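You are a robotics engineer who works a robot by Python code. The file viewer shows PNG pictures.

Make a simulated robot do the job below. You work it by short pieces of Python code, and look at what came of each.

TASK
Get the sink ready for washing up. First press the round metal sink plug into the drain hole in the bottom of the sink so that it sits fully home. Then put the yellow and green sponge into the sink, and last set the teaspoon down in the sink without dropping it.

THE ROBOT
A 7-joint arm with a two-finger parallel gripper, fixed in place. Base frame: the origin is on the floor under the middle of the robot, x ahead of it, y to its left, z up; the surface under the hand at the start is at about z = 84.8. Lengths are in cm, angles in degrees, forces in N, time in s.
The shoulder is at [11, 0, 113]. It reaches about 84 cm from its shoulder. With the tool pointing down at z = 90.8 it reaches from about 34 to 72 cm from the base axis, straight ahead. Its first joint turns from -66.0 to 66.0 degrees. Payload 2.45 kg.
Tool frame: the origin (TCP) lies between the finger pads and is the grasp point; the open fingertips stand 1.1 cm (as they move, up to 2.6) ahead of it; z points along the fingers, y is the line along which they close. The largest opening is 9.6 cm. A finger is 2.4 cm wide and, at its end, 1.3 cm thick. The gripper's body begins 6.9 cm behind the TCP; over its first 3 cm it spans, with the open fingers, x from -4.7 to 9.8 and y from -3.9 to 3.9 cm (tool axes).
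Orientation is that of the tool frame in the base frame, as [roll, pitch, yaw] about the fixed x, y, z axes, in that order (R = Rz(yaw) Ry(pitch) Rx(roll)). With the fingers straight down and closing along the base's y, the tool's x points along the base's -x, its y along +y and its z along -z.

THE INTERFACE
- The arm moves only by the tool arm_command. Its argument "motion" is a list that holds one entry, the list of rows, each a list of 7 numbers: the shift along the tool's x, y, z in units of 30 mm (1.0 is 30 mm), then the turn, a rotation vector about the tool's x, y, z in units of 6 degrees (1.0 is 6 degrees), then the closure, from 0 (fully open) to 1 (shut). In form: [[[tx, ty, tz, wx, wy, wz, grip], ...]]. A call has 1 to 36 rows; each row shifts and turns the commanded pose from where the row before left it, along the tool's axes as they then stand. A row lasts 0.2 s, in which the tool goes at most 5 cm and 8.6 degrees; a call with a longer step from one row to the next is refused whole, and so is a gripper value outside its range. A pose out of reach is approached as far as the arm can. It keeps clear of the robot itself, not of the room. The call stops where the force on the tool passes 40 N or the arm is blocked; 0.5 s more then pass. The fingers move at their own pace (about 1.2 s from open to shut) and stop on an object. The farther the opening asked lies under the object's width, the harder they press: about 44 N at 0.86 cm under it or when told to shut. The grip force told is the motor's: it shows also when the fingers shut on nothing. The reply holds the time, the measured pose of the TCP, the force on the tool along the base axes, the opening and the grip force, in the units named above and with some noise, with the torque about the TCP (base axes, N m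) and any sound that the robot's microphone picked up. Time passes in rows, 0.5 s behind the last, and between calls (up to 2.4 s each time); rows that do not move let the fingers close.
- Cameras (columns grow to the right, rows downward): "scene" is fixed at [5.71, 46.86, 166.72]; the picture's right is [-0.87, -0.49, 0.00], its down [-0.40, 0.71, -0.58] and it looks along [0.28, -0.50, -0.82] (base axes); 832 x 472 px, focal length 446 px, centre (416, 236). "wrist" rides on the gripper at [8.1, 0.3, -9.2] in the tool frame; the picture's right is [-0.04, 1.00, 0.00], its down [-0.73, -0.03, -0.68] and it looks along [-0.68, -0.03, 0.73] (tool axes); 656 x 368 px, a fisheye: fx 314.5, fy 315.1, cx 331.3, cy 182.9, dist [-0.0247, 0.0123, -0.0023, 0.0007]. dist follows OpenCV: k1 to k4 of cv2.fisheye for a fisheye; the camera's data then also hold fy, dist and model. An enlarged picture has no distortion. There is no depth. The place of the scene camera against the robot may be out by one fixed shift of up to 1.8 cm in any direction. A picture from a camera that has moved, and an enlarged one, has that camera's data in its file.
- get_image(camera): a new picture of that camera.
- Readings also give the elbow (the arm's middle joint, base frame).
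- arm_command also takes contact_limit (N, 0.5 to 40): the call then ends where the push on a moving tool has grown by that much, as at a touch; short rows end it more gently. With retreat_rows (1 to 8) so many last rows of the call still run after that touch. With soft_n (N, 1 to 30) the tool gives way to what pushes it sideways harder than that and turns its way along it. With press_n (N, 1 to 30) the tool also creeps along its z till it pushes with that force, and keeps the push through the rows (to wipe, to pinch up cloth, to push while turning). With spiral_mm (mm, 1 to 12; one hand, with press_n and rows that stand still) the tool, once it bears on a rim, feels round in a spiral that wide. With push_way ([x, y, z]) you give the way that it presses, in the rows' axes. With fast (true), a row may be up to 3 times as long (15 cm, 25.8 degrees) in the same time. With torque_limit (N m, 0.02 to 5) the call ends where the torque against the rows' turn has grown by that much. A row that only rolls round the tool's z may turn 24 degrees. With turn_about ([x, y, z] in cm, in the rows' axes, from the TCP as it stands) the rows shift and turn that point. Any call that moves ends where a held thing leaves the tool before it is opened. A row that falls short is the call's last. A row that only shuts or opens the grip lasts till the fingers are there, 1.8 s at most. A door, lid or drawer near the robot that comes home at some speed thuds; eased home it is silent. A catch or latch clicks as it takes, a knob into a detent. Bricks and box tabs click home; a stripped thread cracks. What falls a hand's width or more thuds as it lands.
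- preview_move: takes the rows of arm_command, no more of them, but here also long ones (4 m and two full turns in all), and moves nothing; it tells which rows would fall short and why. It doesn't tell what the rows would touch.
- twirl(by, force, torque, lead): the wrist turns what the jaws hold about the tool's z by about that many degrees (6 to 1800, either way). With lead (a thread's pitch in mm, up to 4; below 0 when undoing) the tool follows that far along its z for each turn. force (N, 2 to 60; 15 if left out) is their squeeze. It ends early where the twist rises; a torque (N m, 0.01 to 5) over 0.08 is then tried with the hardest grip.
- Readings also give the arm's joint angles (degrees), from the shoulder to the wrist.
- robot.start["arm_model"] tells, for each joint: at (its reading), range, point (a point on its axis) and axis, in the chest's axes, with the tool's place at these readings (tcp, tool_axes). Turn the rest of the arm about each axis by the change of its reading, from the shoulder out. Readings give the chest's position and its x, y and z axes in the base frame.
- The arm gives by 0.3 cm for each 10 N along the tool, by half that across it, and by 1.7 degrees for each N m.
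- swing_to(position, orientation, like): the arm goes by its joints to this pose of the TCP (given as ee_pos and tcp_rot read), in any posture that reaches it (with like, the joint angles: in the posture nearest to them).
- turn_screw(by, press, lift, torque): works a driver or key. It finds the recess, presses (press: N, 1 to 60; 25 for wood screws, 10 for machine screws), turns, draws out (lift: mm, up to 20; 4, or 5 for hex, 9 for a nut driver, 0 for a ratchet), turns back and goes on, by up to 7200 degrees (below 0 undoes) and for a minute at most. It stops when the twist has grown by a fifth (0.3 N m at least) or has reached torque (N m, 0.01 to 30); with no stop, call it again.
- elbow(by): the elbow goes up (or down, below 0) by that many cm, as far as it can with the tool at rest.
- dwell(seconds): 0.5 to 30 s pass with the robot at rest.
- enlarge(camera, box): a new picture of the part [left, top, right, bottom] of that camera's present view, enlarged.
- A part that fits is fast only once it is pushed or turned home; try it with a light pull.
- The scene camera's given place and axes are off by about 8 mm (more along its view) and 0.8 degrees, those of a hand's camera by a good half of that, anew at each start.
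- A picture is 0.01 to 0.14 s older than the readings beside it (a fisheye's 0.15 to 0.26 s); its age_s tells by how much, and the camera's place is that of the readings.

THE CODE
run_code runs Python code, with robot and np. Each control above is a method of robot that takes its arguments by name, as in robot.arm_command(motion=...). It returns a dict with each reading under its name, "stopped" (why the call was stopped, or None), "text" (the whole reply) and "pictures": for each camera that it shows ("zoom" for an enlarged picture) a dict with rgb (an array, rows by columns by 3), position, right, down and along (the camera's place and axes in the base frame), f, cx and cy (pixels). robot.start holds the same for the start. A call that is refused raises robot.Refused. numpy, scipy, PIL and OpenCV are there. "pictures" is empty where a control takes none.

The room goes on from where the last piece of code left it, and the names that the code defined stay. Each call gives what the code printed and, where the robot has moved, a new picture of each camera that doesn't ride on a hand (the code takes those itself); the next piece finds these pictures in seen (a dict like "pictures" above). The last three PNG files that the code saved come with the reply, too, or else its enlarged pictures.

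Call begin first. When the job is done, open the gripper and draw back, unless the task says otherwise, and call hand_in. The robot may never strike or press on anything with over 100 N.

Request:
begin()

```text
The code runs in /workdir/runs/start0.
t: 0.0
ee_pos: [46.65, -18.24, 114.45]
tcp_rot: [180.0, 0.0, -179.9]
contact_force: [-0.2, -0.1, 0.2]
wrist_torque: [-0.01, -0.03, 0.0]
grip_width: 9.61
finger_force: 0.0
joint angles: [26.6, 15.1, -0.6, 94.3, 0.2, 70.6, -27.3]
elbow: [20.75, -4.7, 143.35]
chest position: [11.0, 0.0, 112.95]
chest axes: [[1.0, 0.0004, 0.0], [-0.0004, 1.0, 0.0], [0.0, 0.0, 1.0]]
at 0 s; pictures: scene
```

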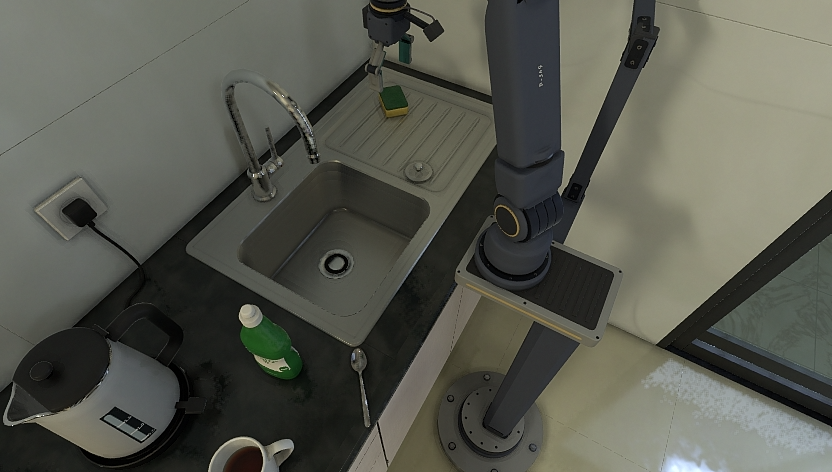

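```python
from PIL import Image
import numpy as np, json
print({k:(v if k not in('pictures','text') else '...') for k,v in robot.start.items()})
w=robot.get_image(camera='wrist')
print(w['text'])
p=w['pictures']['wrist']; print({k:v for k,v in p.items() if k!='rgb'})
Image.fromarray(p['rgb']).resize((1312,736),Image.LANCZOS).save('w.png')
z=robot.enlarge(camera='scene',box=[340,70,500,200])
Image.fromarray(z['pictures']['zoom']['rgb']).save('z1.png')
print({k:v for k,v in z['pictures']['zoom'].items() if k!='rgb'})
z=robot.enlarge(camera='scene',box=[220,140,460,350])
Image.fromarray(z['pictures']['zoom']['rgb']).save('z2.png')
```

```text
{'stopped': None, 'text': '...', 't': 0.0, 'ee_pos': [46.65, -18.24, 114.45], 'tcp_rot': [180.0, 0.0, -179.9], 'contact_force': [-0.2, -0.1, 0.2], 'wrist_torque': [-0.01, -0.03, 0.0], 'grip_width': 9.61, 'finger_force': 0.0, 'joint angles': [26.6, 15.1, -0.6, 94.3, 0.2, 70.6, -27.3], 'elbow': [20.75, -4.7, 143.35], 'chest position': [11.0, 0.0, 112.95], 'chest axes': [[1.0, 0.0004, 0.0], [-0.0004, 1.0, 0.0], [0.0, 0.0, 1.0]], 'pictures': '...', 'arm_model': {'at': [26.64, 15.08, -0.58, 94.3, 0.16, 70.62, -27.28], 'range': [[-64.0, 64.0], [-84.0, 118.0], [-147.0, 147.0], [2.0, 147.0], [-164.0, 164.0], [-115.0, 115.0], [-172.0, 172.0]], 'point': [[0.0, 0.0, -11.6], [0.0, 0.0, 0.0], [2.25, -1.13, 9.34], [9.88, -4.99, 30.41], [18.69, -9.52, 29.87], [35.67, -18.26, 23.15], [35.67, -18.26, 16.65]], 'axis': [[0.0, 0.0, -1.0], [0.4483, 0.8939, 0.0], [0.2326, -0.1167, 0.9655], [0.457, 0.8894, -0.0026], [0.8386, -0.4319, -0.3318], [0.4579, 0.889, 0.0], [0.0, 0.0, -1.0]], 'slides': [False, False, False, False, False, False, False], 'tcp': [35.67, -18.26, 1.49], 'tool_axes': [[-1.0, -0.0005, 0.0], [-0.0005, 1.0, 0.0], [0.0, 0.0, -1.0]]}}
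taken
{'position': array([ 38.59, -17.8 , 123.71]), 'right': array([0.0396, 0.9992, 0.002 ]), 'down': array([ 0.7333, -0.0303,  0.6793]), 'along': array([ 0.6787, -0.0254, -0.734 ]), 'f': 314.5, 'cx': 331.3, 'cy': 182.9, 'fy': 315.1, 'dist': array([-0.0247,  0.0123, -0.0023,  0.0007]), 'model': 'fisheye', 'age_s': 0.21}
{'position': array([  5.71,  46.86, 166.72]), 'right': array([-0.872 , -0.4895,  0.    ]), 'down': array([-0.3992,  0.7111, -0.5788]), 'along': array([ 0.2833, -0.5047, -0.8155]), 'f': 1618.8, 'cx': 401.5, 'cy': 602.7, 'age_s': 0.126}
at 0 s; pictures: w.png, z1.png, z2.png
```

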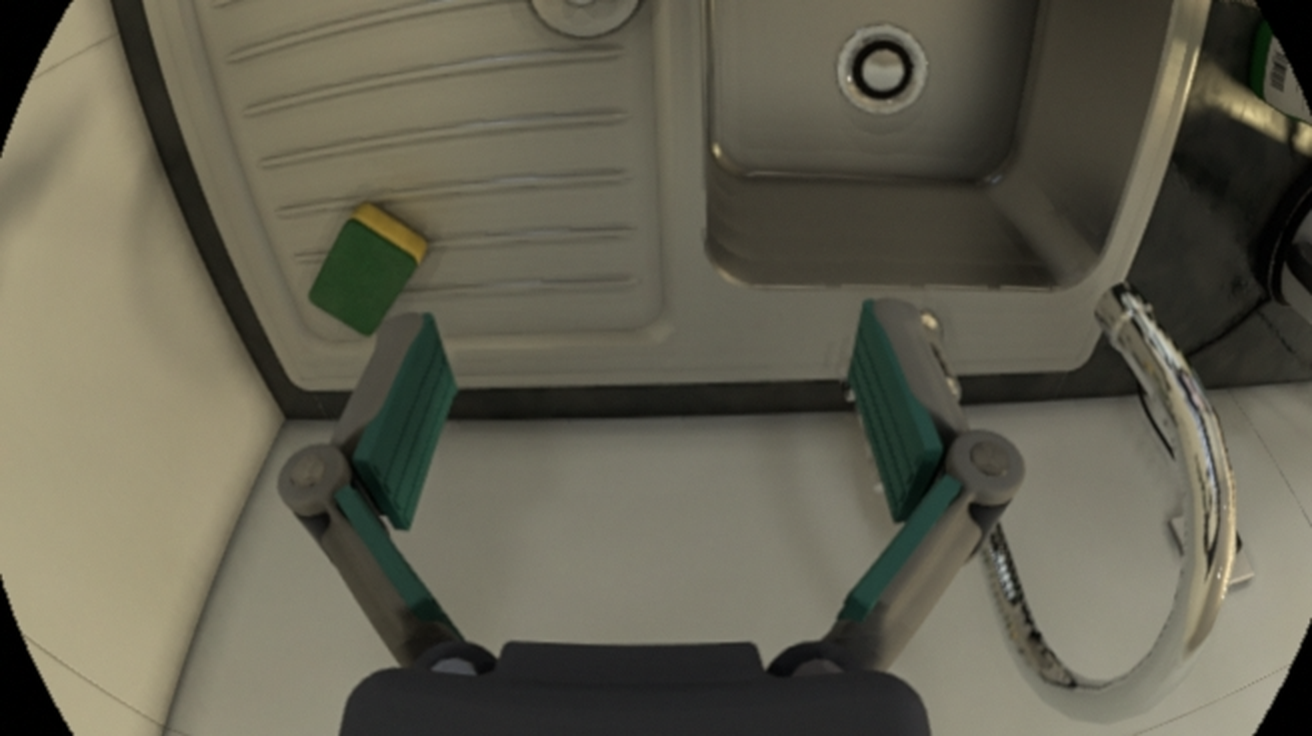

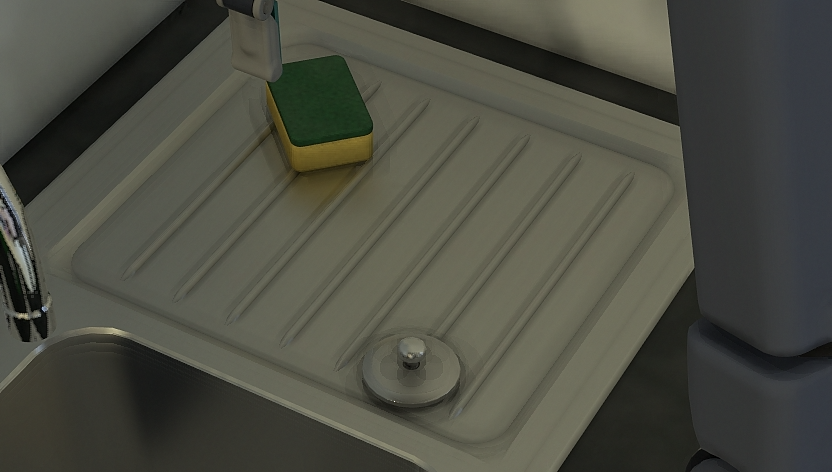

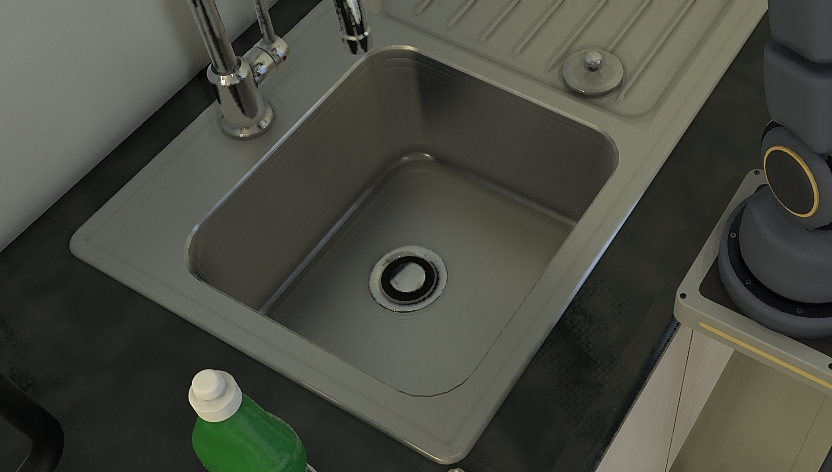

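```python
import cv2
from scipy.spatial.transform import Rotation as Rot
def ray(p,u,v):
    if p.get('model')=='fisheye':
        K=np.array([[p['f'],0,p['cx']],[0,p['fy'],p['cy']],[0,0,1.]])
        xy=cv2.fisheye.undistortPoints(np.array([[[u,v]]],float),K,np.array(p['dist'],float).reshape(4,1))[0,0]
    else:
        xy=np.array([(u-p['cx'])/p['f'],(v-p['cy'])/p.get('fy',p['f'])])
    d=np.array(p['right'])*xy[0]+np.array(p['down'])*xy[1]+np.array(p['along'])
    return np.array(p['position'],float),d/np.linalg.norm(d)
def onz(p,u,v,z):
    o,d=ray(p,u,v); return o+d*(z-o[2])/d[2]
def proj(p,X):
    X=np.array(X,float)-p['position']
    c=np.array([X@p['right'],X@p['down'],X@p['along']])
    if p.get('model')=='fisheye':
        r=np.hypot(c[0],c[1]); th=np.arctan2(r,c[2]); k=p['dist']
        td=th*(1+k[0]*th**2+k[1]*th**4+k[2]*th**6+k[3]*th**8)
        return np.array([p['cx']+p['f']*td*c[0]/r,p['cy']+p['fy']*td*c[1]/r])
    return np.array([p['cx']+p['f']*c[0]/c[2],p['cy']+p.get('fy',p['f'])*c[1]/c[2]])
def tri(rs):
    A=np.zeros((3,3));b=np.zeros(3)
    for o,d in rs:
        M=np.eye(3)-np.outer(d,d);A+=M;b+=M@o
    X=np.linalg.solve(A,b)
    return X,[round(float(np.linalg.norm(np.cross(X-o,d))),2) for o,d in rs]
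np.set_printoptions(precision=2,suppress=True)
S0=robot.start['pictures']['scene']; W0=p
print('drain',tri([ray(S0,336,263.5),ray(W0,441,34.5)]))
print('sponge top',tri([ray(S0,393,98),ray(W0,182,138)]))
print('plug',onz(S0,418,171,86), onz(W0,292,-5,86))
for n,(u,v) in dict(spoonbowl=(358,359),spoonend=(367,425),sinkc1=(330,161),c2=(430,205),c3=(340,318),c4=(238,252),tapbase=(263,194),bottle=(283,365)).items(): print(n,onz(S0,u,v,85))
print('spout',tri([ray(S0,314,162),ray(W0,556,146)]))
for u,v in [(353,125),(375,143),(530,144),(560,120),(590,20),(355,20)]: print(onz(W0,u,v,85.3))
z=robot.enlarge(camera='scene',box=[320,330,420,440])
Image.fromarray(z['pictures']['zoom']['rgb']).save('z1.png')
z=robot.enlarge(camera='scene',box=[390,150,450,195])
Image.fromarray(z['pictures']['zoom']['rgb']).save('z2.png')
z=robot.enlarge(camera='wrist',box=[400,0,490,70])
Image.fromarray(z['pictures']['zoom']['rgb']).save('z3.png')
```

```text
drain (array([54.56,  2.72, 66.04]), [0.24, 0.24])
sponge top (array([ 63.31, -42.38,  85.53]), [0.05, 0.05])
plug [ 42.98 -20.55  86.  ] [ 43.83 -22.47  86.  ]
spoonbowl [29.73 26.34 85.  ]
spoonend [21.88 35.35 85.  ]
sinkc1 [ 64.73 -13.44  85.  ]
c2 [ 35.61 -13.17  85.  ]
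c3 [37.49 21.12 85.  ]
c4 [66.02 19.13 85.  ]
tapbase [72.31  3.51 85.  ]
bottle [41.29 34.15 85.  ]
spout (array([ 53.11,   2.59, 104.23]), [0.23, 0.23])
[ 62.91 -15.56  85.3 ]
[ 66.21 -12.23  85.3 ]
[66.38 15.61 85.3 ]
[61.11 20.53 85.3 ]
[42.83 20.55 85.3 ]
[ 47.52 -15.22  85.3 ]
at 0 s; pictures: z1.png, z2.png, z3.png
```

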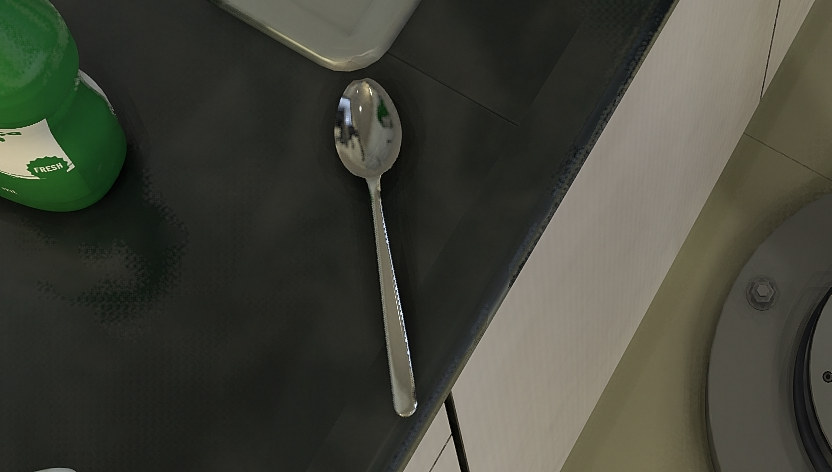

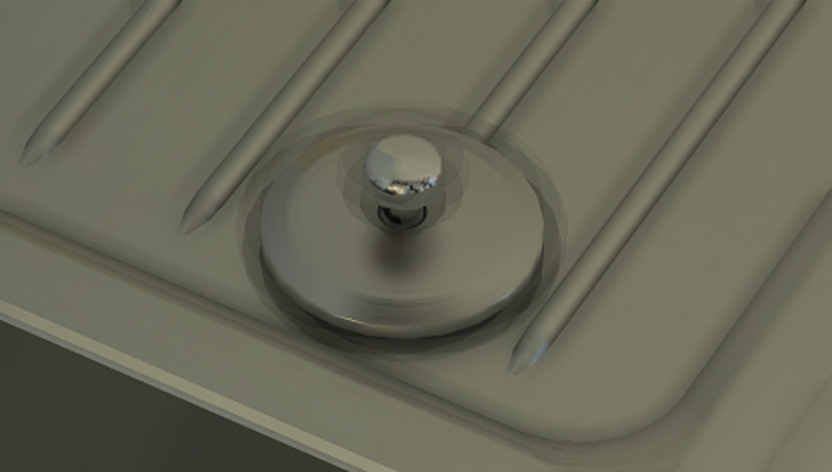

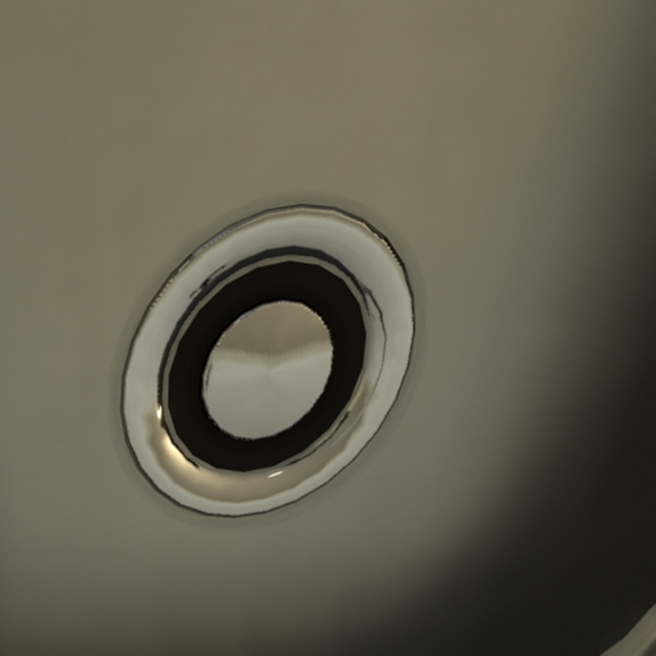

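```python
AM=robot.start['arm_model']; CH=np.array([11,0,112.95])
def fk(q):
    T=np.eye(4); pts=[];axs=[]
    for i in range(7):
        a=np.array(AM['axis'][i]);a=a/np.linalg.norm(a);pt=np.array(AM['point'][i])
        pts.append(T[:3,:3]@pt+T[:3,3]+CH);axs.append(T[:3,:3]@a)
        R=Rot.from_rotvec(a*np.radians(q[i]-AM['at'][i])).as_matrix()
        M=np.eye(4);M[:3,:3]=R;M[:3,3]=pt-R@pt
        T=T@M
    return T[:3,:3]@np.array(AM['tcp'])+T[:3,3]+CH, T[:3,:3]@np.array(AM['tool_axes']).T, np.array(pts), np.array(axs)
st={k:v for k,v in robot.start.items()}
G=0.0
def RM(rpy): return Rot.from_euler('xyz',rpy,degrees=True).as_matrix()
def cur(): return np.array(st['ee_pos'],float),RM(st['tcp_rot'])
def upd(r,show=True):
    global st
    st=r
    if show: print('t',r['t'],'pos',r['ee_pos'],'rot',r['tcp_rot'],'F',r['contact_force'],'T',r['wrist_torque'],'w',r['grip_width'],'ff',r['finger_force'],'q',r['joint angles'],'elb',r['elbow'],'STOP' if r['stopped'] else '',r['stopped'] or '')
    ex=[l for l in r['text'].split('\n') if not l.startswith(('t:','ee_pos','tcp_rot','contact_force','wrist_torque','grip_width','finger_force','joint angles','elbow','chest'))]
    if ex and show: print('   ',ex)
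    return r
def rows_to(P,R=None,g=None,step=2.0,dstep=5.0,frm=None):
    p0,R0=cur() if frm is None else frm
    if R is None:R=R0
    if g is None:g=G
    P=np.array(P,float)
    rv=Rot.from_matrix(R0.T@R).as_rotvec()
    n=int(max(1,np.ceil(np.linalg.norm(P-p0)/step),np.ceil(np.degrees(np.linalg.norm(rv))/dstep)))
    rows=[];Rc=R0
    for i in range(n):
        t=Rc.T@((P-p0)/n)/3
        rows.append([*map(float,t),*map(float,np.degrees(rv)/n/6),float(g)])
        Rc=Rc@Rot.from_rotvec(rv/n).as_matrix()
    return rows
def go(P,R=None,g=None,step=2.0,dstep=5.0,show=True,**kw):
    rows=rows_to(P,R,g,step,dstep)
    while rows:
        r=robot.arm_command(motion=[rows[:36]],**kw); rows=rows[36:]
        upd(r,show and (not rows or bool(r['stopped'])))
        if r['stopped']: break
    return r
def grip(g,n=2):
    global G
    G=g
    return upd(robot.arm_command(motion=[[[0,0,0,0,0,0,float(g)]]*n]))
def Rd(yaw=0,tilt=0,side=0):
    # fingers down; yaw about base z; tilt>0: fingers point toward tool's -x (ahead); side: about tool x
    return Rot.from_euler('z',yaw,degrees=True).as_matrix()@np.diag([-1,1,-1.])@Rot.from_euler('y',-tilt,degrees=True).as_matrix()@Rot.from_euler('x',side,degrees=True).as_matrix()
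def wshot(name=None,sc=2):
    p=robot.get_image(camera='wrist')['pictures']['wrist']
    if name: Image.fromarray(p['rgb']).resize((656*sc,368*sc),Image.LANCZOS).save(name)
    return p
def zoom(cam,box,name=None):
    p=robot.enlarge(camera=cam,box=[int(b) for b in box])['pictures']['zoom']
    if name: Image.fromarray(p['rgb']).save(name)
    return p
def zat(cam,X,half,name=None):
    p=robot.get_image(camera=cam)['pictures'][cam]
    u,v=proj(p,X);H,W=p['rgb'].shape[:2]
    u=min(max(u,half),W-half);v=min(max(v,half),H-half)
    return zoom(cam,[u-half,v-half,u+half,v+half],name)
print(Rd(0,20)[:,2])
print(fk(st['joint angles'])[0])
go([42,-21.5,103],Rd(0,0))
W1=wshot('w.png')
Z1=zat('wrist',[43.3,-21.3,85.5],45,'z1.png')
```

```text
[ 0.34  0.   -0.94]
[ 46.69 -18.24 114.43]
t 1.8 pos [41.8, -21.42, 102.93] rot [180.0, 0.0, -180.0] F [-0.1, 0.3, 1.0] T [0.05, 0.0, 0.0] w 9.61 ff 0.1 q [32.5, 20.1, -2.8, 111.8, 1.4, 48.2, -36.0] elb [22.55, -7.38, 142.48]  
    ["joints allow a turn about the tool's z of: [260.0, -150.0]"]
at 2 s; pictures: scene, w.png, z1.png
```

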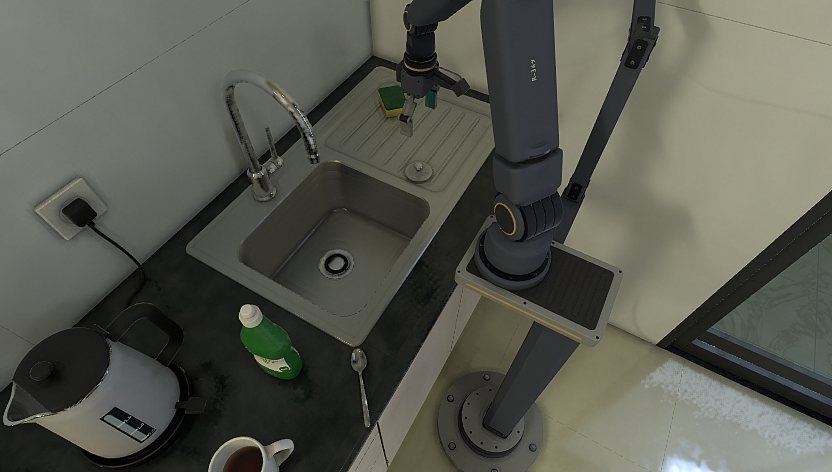

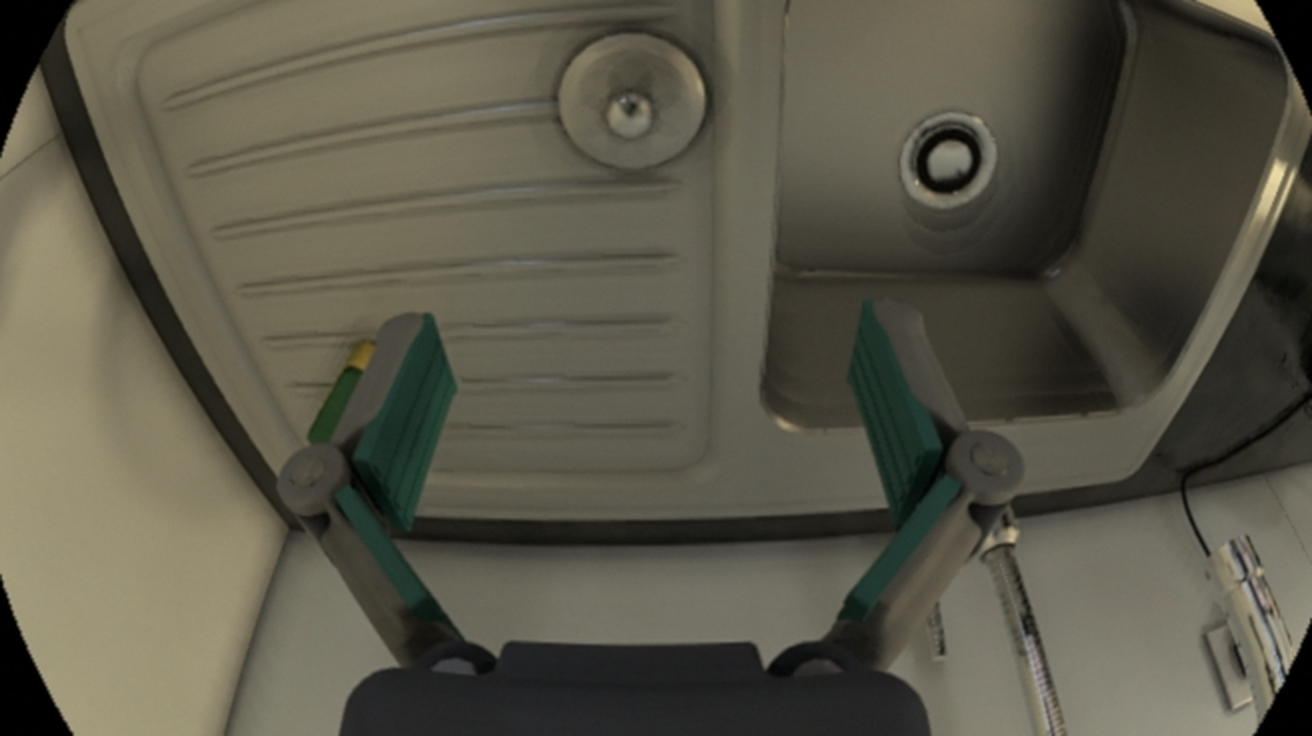

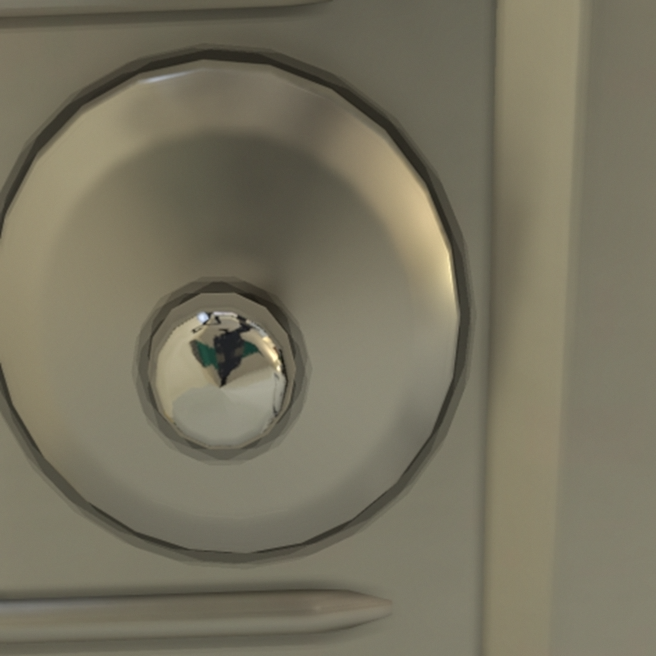

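```python
go([36,-22,92],Rd(0,0))
W2=wshot('w.png')
Z2=zat('wrist',[43.3,-22,85.5],60,'z1.png')
go([40,-10,103],Rd(25,10))
W3=wshot('w3.png')
```

```text
t 3.6 pos [36.28, -22.18, 92.02] rot [180.0, 0.0, -179.9] F [-0.1, -0.1, -0.4] T [0.0, -0.01, -0.02] w 9.61 ff 0.0 q [39.2, 30.0, -2.3, 125.0, 2.9, 25.1, -43.9] elb [25.18, -11.57, 139.34]  
    ["joints allow a turn about the tool's z of: [270.0, -160.0]"]
t 6.3 pos [40.01, -10.18, 103.17] rot [-180.0, 9.8, -155.0] F [0.9, 0.0, 0.8] T [0.02, 0.02, 0.06] w 9.61 ff 0.1 q [36.1, 6.1, 12.4, 132.0, 10.3, 35.9, -56.7] elb [16.25, -3.16, 144.56]  
    ["joints allow a turn about the tool's z of: [230.0, -120.0]"]
at 6 s; pictures: scene, w.png, z1.png, w3.png
```

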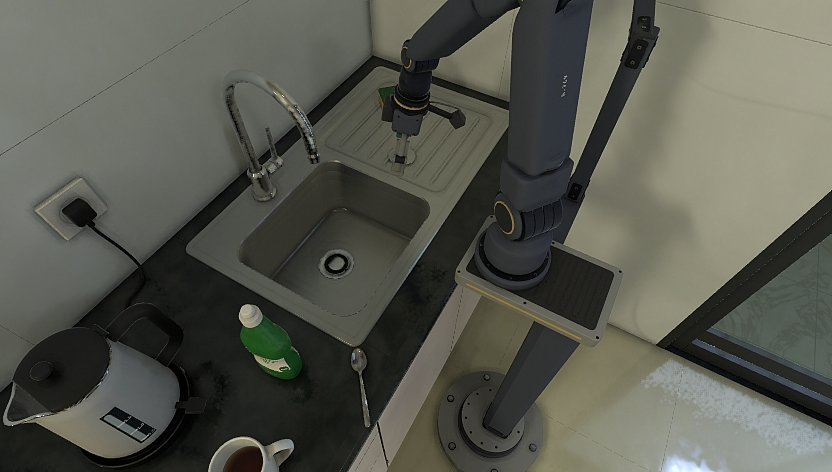

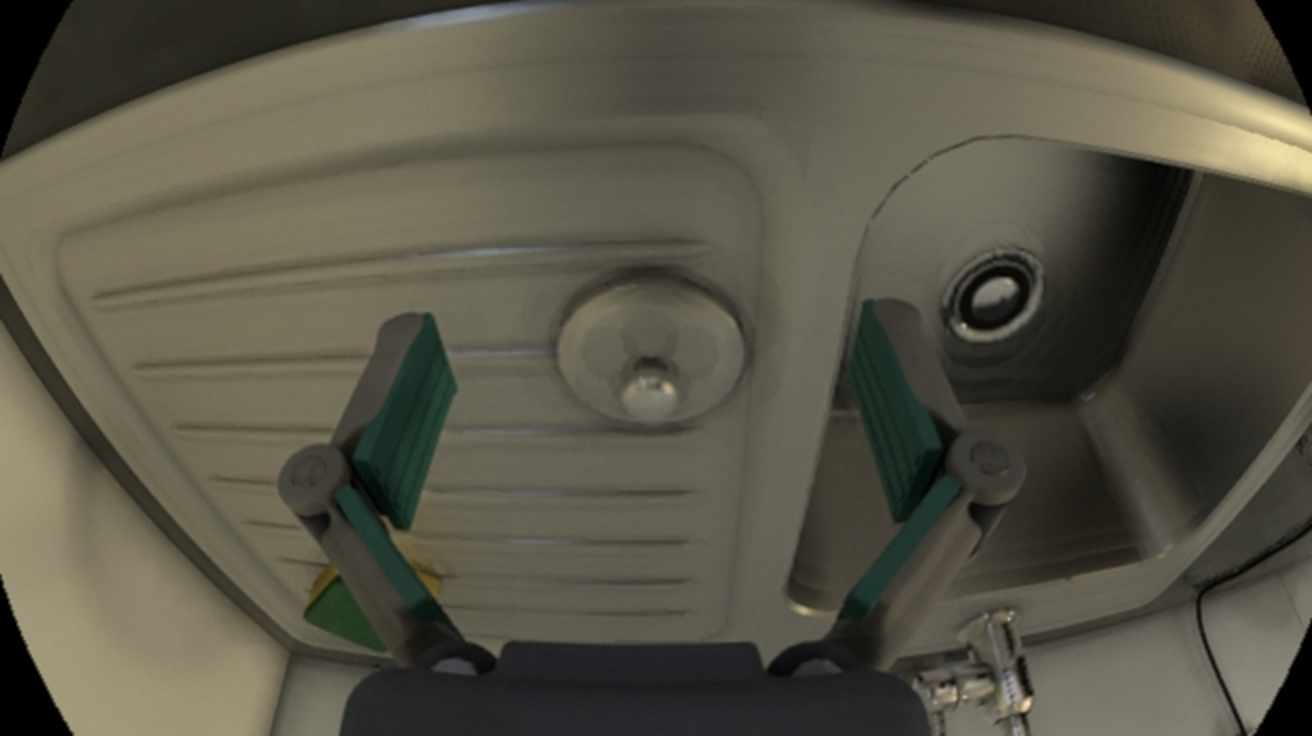

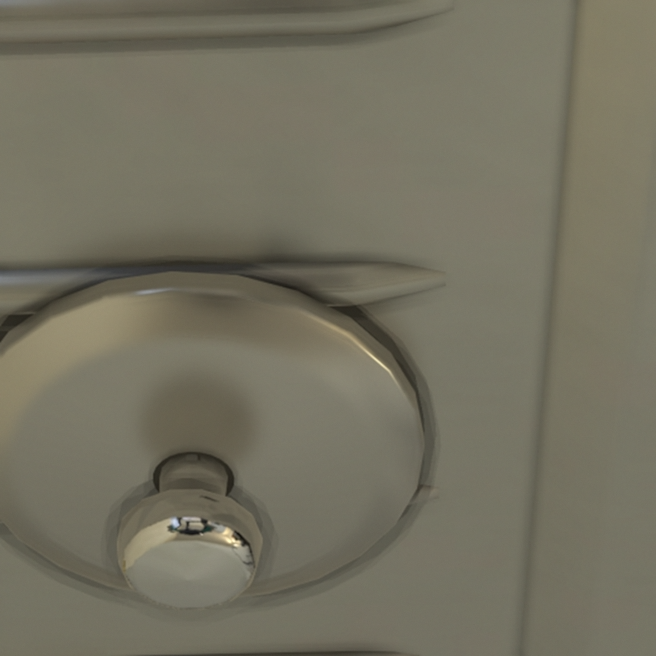

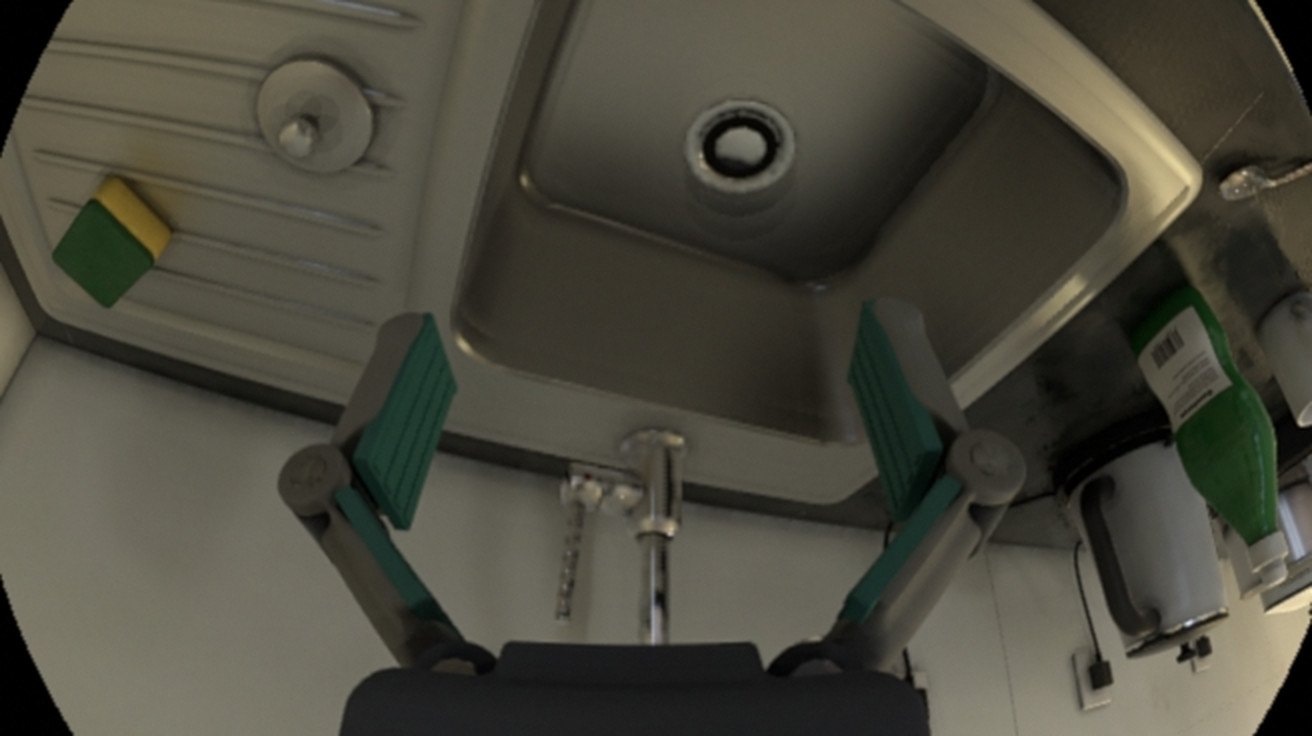

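```python
def r2(p,u,v): return ray(p,u/2-0.25,v/2-0.25)
print('knob top',tri([ray(Z1,222,386),ray(Z2,188,570),r2(W3,296,141)]))
print('disc c',tri([r2(W1,632,101),r2(W2,652,352),r2(W3,314,116)]))
print('drain',tri([r2(W0,882,69),r2(W1,948,161),r2(W2,993,296),r2(W3,740,147)]))
print('spout',tri([r2(W0,1112,292),r2(W1,1232,541)]), tri([r2(W0,1112,292),r2(W1,1232,541),ray(S0,314,162)]))
print('sponge corner',tri([r2(W0,309,297),r2(W2,305,615),r2(W3,53,257)]),tri([r2(W0,369,336),r2(W2,383,651),r2(W3,108,307)]))
print('tap base',tri([r2(W2,990,625),r2(W3,654,443)]))
print('floor corner',tri([r2(W0,990,181),r2(W1,1050,273),r2(W2,1085,399),r2(W3,817,287)]))
print('rib end',tri([ray(Z1,392,607),r2(W3,392,172)]),tri([r2(W1,683,186),r2(W2,716,429),r2(W3,392,172),r2(W0,627,50)]))
print(Z1['f'],Z2['f'],Z1['position'],Z2['position'])
for zz in (84.8,):
  for u,v in [(875,215),(975,137),(1190,170),(790,590),(850,600),(1150,560),(1310,190)]: print(onz(W2,u/2,v/2,zz))
  for u,v in [(455,320),(490,362),(860,443),(1125,190),(905,3),(540,3)]: print(onz(W3,u/2,v/2,zz))
zoom('scene',[370,0,530,170],'z1.png')
```

```text
knob top (array([ 43.05, -22.69,  91.36]), [1.5, 1.58, 2.83])
disc c (array([ 42.71, -22.47,  88.76]), [1.03, 2.56, 3.53])
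drain (array([54.42,  2.71, 66.01]), [0.18, 0.5, 0.21, 0.72])
spout (array([ 52.72,   2.62, 104.16]), [0.2, 0.2]) (array([ 52.94,   2.71, 104.22]), [0.21, 0.33, 0.38])
sponge corner (array([ 64.05, -47.48,  86.9 ]), [0.22, 0.28, 0.47]) (array([ 68.29, -43.01,  87.08]), [0.2, 0.23, 0.42])
tap base (array([73.46,  3.14, 84.16]), [0.18, 0.18])
floor corner (array([65.2 , 16.63, 67.26]), [0.28, 0.68, 0.27, 0.91])
rib end (array([ 45.09, -19.41,  91.99]), [1.65, 1.65]) (array([ 48.22, -20.18,  85.59]), [1.15, 1.43, 2.81, 0.34])
1865.7 1670.4 [ 33.8  -21.04 112.26] [ 28.2  -21.78 101.34]
[ 37.41 -15.56  84.8 ]
[ 34.55 -12.67  84.8 ]
[34.58 -2.9  84.8 ]
[ 61.74 -15.54  84.8 ]
[ 63.9  -11.38  84.8 ]
[65.81 15.24 84.8 ]
[34.19  6.11 84.8 ]
[ 63.03 -14.77  84.8 ]
[ 66.58 -11.74  84.8 ]
[66.09 19.43 84.8 ]
[35.72 18.77 84.8 ]
[34.54 -0.65 84.8 ]
[ 41.17 -14.93  84.8 ]
at 6 s; pictures: z1.png
```

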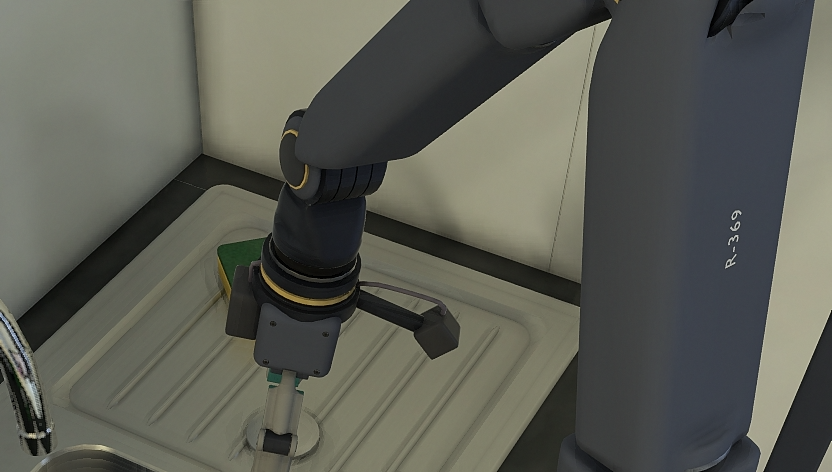

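```python
print('knob top W1,W2',tri([ray(Z1,222,386),ray(Z2,188,570)]))
print('disc c W1,W2',tri([r2(W1,632,101),r2(W2,652,352)]))
print('disc in W3', onz(W3,314/2,116/2,85.3), 'scene',onz(S0,401,156.7,85.3),onz(S0,418,172,85.3))
go([44,-24,103],Rd(0,0))
W4=wshot('w.png')
zoom('scene',[340,70,500,200],'z1.png')
```

```text
knob top W1,W2 (array([ 41.64, -22.97,  90.77]), [0.47, 0.47])
disc c W1,W2 (array([ 43.03, -22.77,  84.55]), [0.04, 0.04])
disc in W3 [ 49.6  -24.55  85.3 ] scene [ 49.55 -23.38  85.3 ] [ 43.14 -20.84  85.3 ]
t 8.4 pos [43.85, -23.65, 102.92] rot [179.7, 0.2, 180.0] F [0.1, 0.7, 0.5] T [-0.02, 0.01, 0.0] w 9.61 ff 0.0 q [36.6, 24.2, 0.8, 105.0, 0.0, 50.8, -35.8] elb [23.61, -9.45, 141.47]  
    ["joints allow a turn about the tool's z of: [260.0, -150.0]"]
at 8 s; pictures: scene, w.png, z1.png
```

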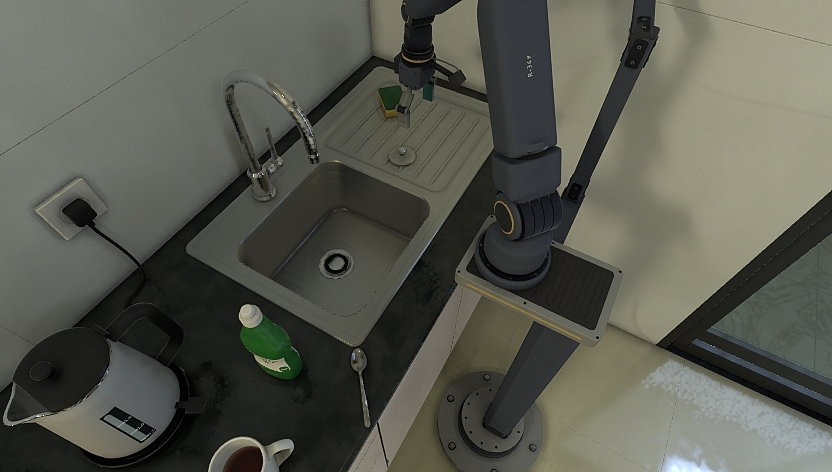

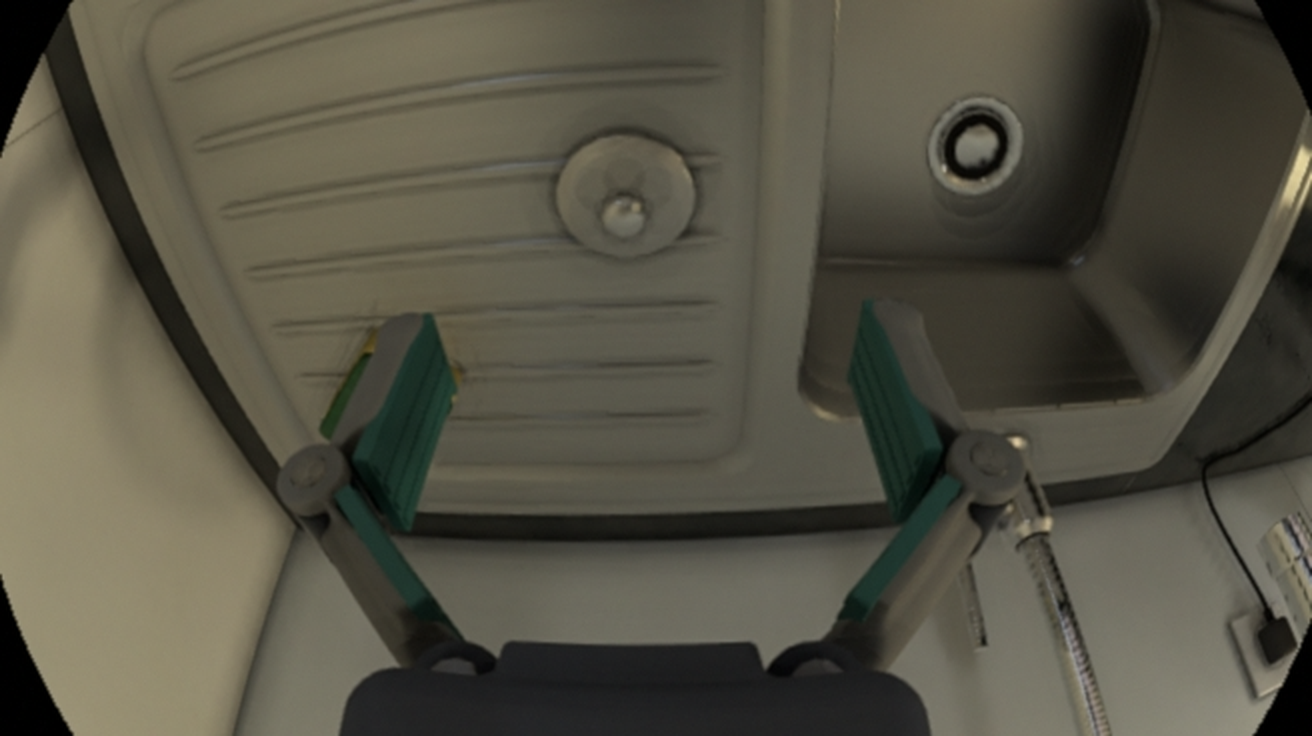

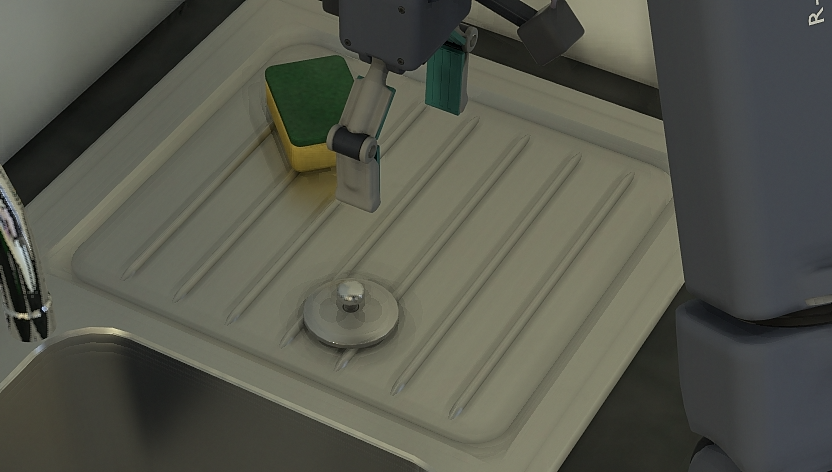

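```python
Z4=zat('wrist',[49.6,-24.5,85.5],45,'z1.png')
go([51,-24.5,97],Rd(0,0))
Z5=zat('wrist',[49.6,-24.5,85.5],60,'z2.png')
go([43,-24.5,93],Rd(0,0))
Z6=zat('wrist',[49.6,-24.5,85.5],60,'z3.png')
```

```text
t 9.8 pos [51.19, -24.43, 96.77] rot [-179.8, -0.4, 179.9] F [0.7, -0.4, -1.0] T [0.0, 0.0, -0.06] w 9.61 ff 0.1 q [31.6, 40.0, 0.6, 90.9, -1.0, 49.5, -30.5] elb [30.77, -12.02, 136.12]  
    ["joints allow a turn about the tool's z of: [240.0, -170.0]"]
t 11.3 pos [43.03, -24.68, 93.17] rot [179.9, 0.1, 180.0] F [0.1, 0.5, -0.4] T [-0.01, 0.01, -0.02] w 9.61 ff 0.1 q [38.3, 35.7, 0.9, 109.4, -0.5, 34.8, -37.1] elb [27.59, -13.04, 137.42]  
    ["joints allow a turn about the tool's z of: [260.0, -160.0]"]
at 11 s; pictures: scene, z1.png, z2.png, z3.png
```

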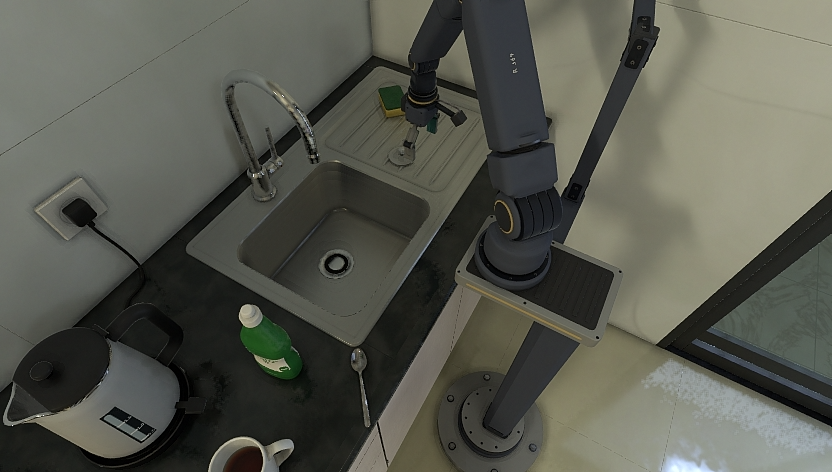

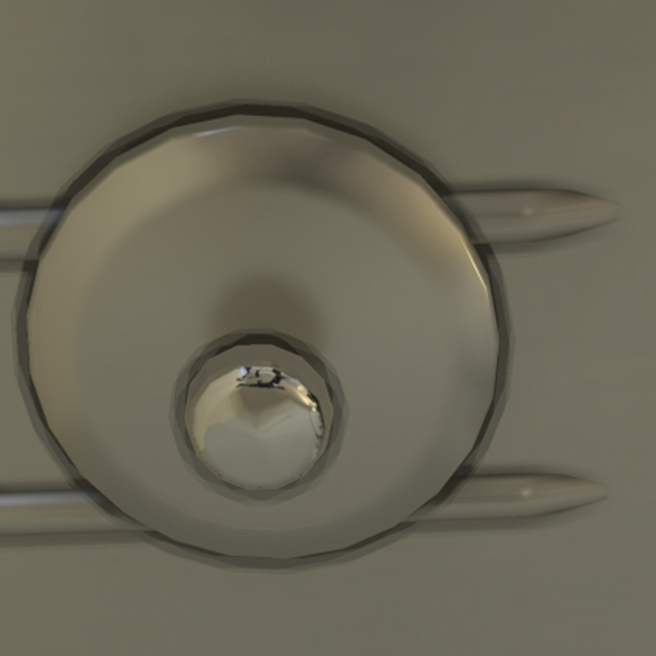

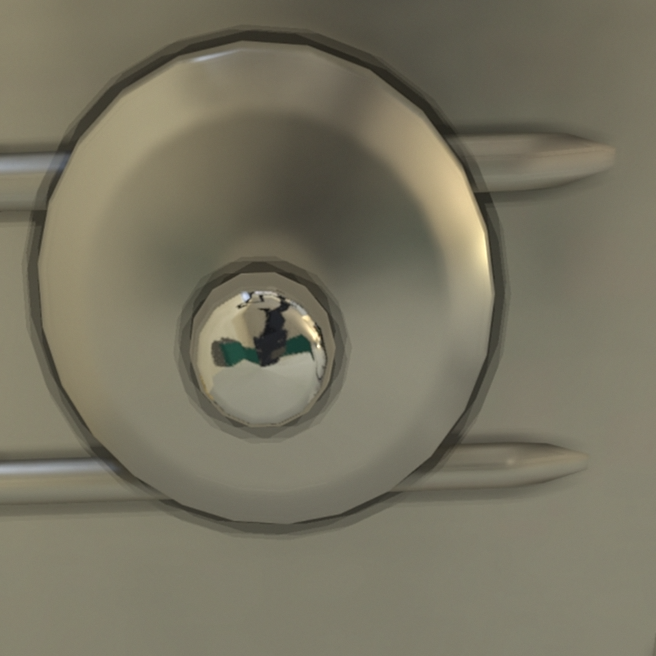

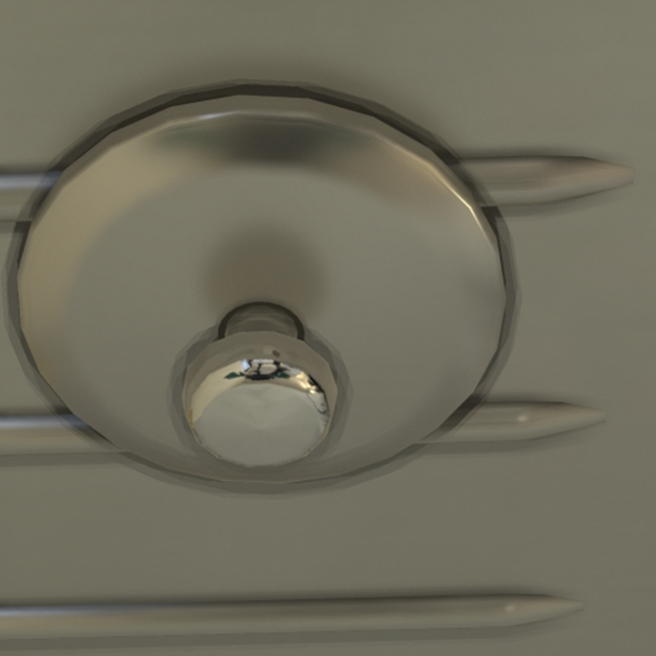

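```python
K,_=tri([ray(Z4,258,428),ray(Z5,262,362),ray(Z6,260,415)]);print('knob top',K,_)
print('knob mid',tri([ray(Z4,259,417),ray(Z5,262,349),ray(Z6,260,398)]))
print('disc',tri([ray(Z4,262,338),ray(Z5,265,283),ray(Z6,262,292)]))
print('rib',tri([ray(Z4,618,210),ray(Z5,615,153),ray(Z6,634,175)]),tri([ray(Z4,607,491),ray(Z5,587,460),ray(Z6,606,414)]))
for Z,a,b,c,d in [(Z4,(28,338),(497,338),(187,417),(333,417)),(Z5,(39,283),(492,283),(190,349),(335,349)),(Z6,(19,292),(505,292),(184,398),(337,398))]:
    print(np.linalg.norm(onz(Z,*a,85.2)-onz(Z,*b,85.2)),np.linalg.norm(onz(Z,*c,87)-onz(Z,*d,87)))
from scipy.optimize import least_squares
lo=np.array(AM['range'])[:,0];hi=np.array(AM['range'])[:,1]
def ik(P,R,q0,ey=None):
    def f(q):
        p,Rr,pts,_=fk(q)
        e=[*(p-P),*(20*Rot.from_matrix(R.T@Rr).as_rotvec())]
        e.append(0.3*(pts[3][1]-ey) if ey is not None else 0)
        return np.array(e+list(0.0005*(q-q0)))
    s=least_squares(f,np.clip(q0,lo+.1,hi-.1),bounds=(lo,hi));return s.x,np.linalg.norm(s.fun[:6])
# tap: polyline
tap=[np.array([72.8,3,z]) for z in np.arange(85,108,2)]+[np.array([62.8+10*np.cos(a),2.8,108+10*np.sin(a)]) for a in np.linspace(0,np.pi,20)]+[np.array([52.8,2.7,z]) for z in (106,104)]
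tap=np.array(tap)
def segd(a,b,X):
    t=np.clip((X-a)@(b-a)/((b-a)@(b-a)),0,1);return np.linalg.norm(X-(a+t[:,None]*(b-a)),axis=1).min()
def clear(q):
    p,R,pts,ax=fk(q)
    fa=pts[5]-ax[4]*29.8
    return dict(upper=round(segd(pts[1],pts[3],tap),1),fore=round(min(segd(pts[3],pts[5],tap),segd(fa,pts[5],tap)),1),hand=round(segd(pts[5],p,tap),1))
for tilt in (0,10,15,20,25):
  for ey in (None,-10,-20):
    q,e=ik(np.array([54.4,2.7,68.5]),Rd(0,tilt),np.array([0,80,0,70,0,30,0.]),ey)
    print(tilt,ey,q.round(0),round(e,2),fk(q)[2][3],fk(q)[2][5],clear(q))
im=Image.fromarray(S0['rgb']).resize((1664,944));from PIL import ImageDraw
d=ImageDraw.Draw(im)
for X in tap:
    u,v=proj(S0,X)*2;d.ellipse([u-2,v-2,u+2,v+2],fill='red')
im.crop((300,50,900,600)).save('a.png')
im=Image.fromarray(W0['rgb']).resize((1312,736));d=ImageDraw.Draw(im)
for X in tap:
    u,v=proj(W0,X)*2;d.ellipse([u-2,v-2,u+2,v+2],fill='red')
im.save('b.png')
```

```text
knob top [ 50.02 -25.48  86.64] [0.14, 0.08, 0.06]
knob mid (array([ 49.94, -25.48,  86.42]), [0.16, 0.09, 0.07])
disc (array([ 49.64, -25.47,  84.63]), [0.19, 0.1, 0.1])
rib (array([ 48.22, -20.42,  84.16]), [0.14, 0.06, 0.1]) (array([ 52.73, -20.43,  84.08]), [0.16, 0.09, 0.09])
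6.595294411353507 1.9711760212567169
6.43067405611342 1.939657373574746
6.48703041743679 1.9363856288764572
0 None [-4. 77. -0. 86.  1. 17.  3.] 0.0 [ 42.93   2.11 117.77] [54.4   2.7  90.16] {'upper': np.float64(12.2), 'fore': np.float64(2.6), 'hand': np.float64(13.9)}
0 -10 [ 21.  84.  34.  86. -74.  35.  54.] 0.0 [ 41.76 -10.   114.09] [54.4   2.7  90.16] {'upper': np.float64(17.5), 'fore': np.float64(7.3), 'hand': np.float64(13.9)}
0 -20 [  42.  111.   72.   87. -111.   71.   52.] 0.23 [ 34.84 -17.93 100.41] [54.18  2.46 90.21] {'upper': np.float64(27.6), 'fore': np.float64(12.7), 'hand': np.float64(13.9)}
10 None [-5. 75. -1. 95.  2. -0.  2.] 0.0 [ 42.76   2.48 118.67] [50.64  2.7  89.83] {'upper': np.float64(12.7), 'fore': np.float64(4.6), 'hand': np.float64(14.3)}
10 -10 [  21.   81.   30.   95. -102.   27.   83.] 0.0 [ 41.68 -10.   115.37] [50.64  2.7  89.83] {'upper': np.float64(17.8), 'fore': np.float64(8.1), 'hand': np.float64(14.3)}
10 -20 [  46.  112.   69.   95. -124.   67.   60.] 0.05 [ 33.31 -19.53  99.98] [50.6   2.65 89.84] {'upper': np.float64(29.8), 'fore': np.float64(13.9), 'hand': np.float64(14.3)}
15 None [-5. 75. -1. 99.  3. -9.  2.] 0.0 [ 42.74   2.62 118.7 ] [48.79  2.7  89.42] {'upper': np.float64(12.7), 'fore': np.float64(5.6), 'hand': np.float64(15.1)}
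15 -10 [ 20.  81.  29.  99.  60. -27. -80.] 0.0 [ 41.67 -10.   115.54] [48.79  2.7  89.42] {'upper': np.float64(17.8), 'fore': np.float64(8.9), 'hand': np.float64(15.1)}
15 -20 [  46.  107.   62.   99. -128.   61.   69.] 0.0 [ 34.01 -19.99 102.08] [48.79  2.7  89.42] {'upper': np.float64(29.5), 'fore': np.float64(14.5), 'hand': np.float64(15.1)}
20 None [ -5.  75.  -1. 102.   3. -17.   2.] 0.0 [ 42.78   2.71 118.45] [46.99  2.7  88.85] {'upper': np.float64(12.6), 'fore': np.float64(6.5), 'hand': np.float64(16.2)}
20 -10 [ 20.  81.  28. 102.  44. -30. -64.] 0.0 [ 41.68 -10.   115.4 ] [46.99  2.7  88.85] {'upper': np.float64(17.8), 'fore': np.float64(9.8), 'hand': np.float64(16.2)}
20 -20 [  44.  103.   56.  102.   45.  -56. -101.] 0.0 [ 34.84 -20.   104.06] [46.99  2.7  88.85] {'upper': np.float64(28.9), 'fore': np.float64(15.3), 'hand': np.float64(16.2)}
25 None [ -5.  76.  -1. 105.   4. -26.   1.] 0.0 [ 42.86   2.77 117.93] [45.25  2.7  88.13] {'upper': np.float64(12.3), 'fore': np.float64(7.3), 'hand': np.float64(17.6)}
25 -10 [ 20.  82.  26. 105.  31. -35. -52.] 0.0 [ 41.71 -10.   114.97] [45.25  2.7  88.13] {'upper': np.float64(17.7), 'fore': np.float64(10.7), 'hand': np.float64(17.6)}
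25 -20 [ 44. 102.  53. 105.  36. -54. -91.] 0.0 [ 35.08 -20.   104.73] [45.25  2.7  88.13] {'upper': np.float64(28.8), 'fore': np.float64(16.4), 'hand': np.float64(17.6)}
at 11 s; pictures: a.png, b.png
```

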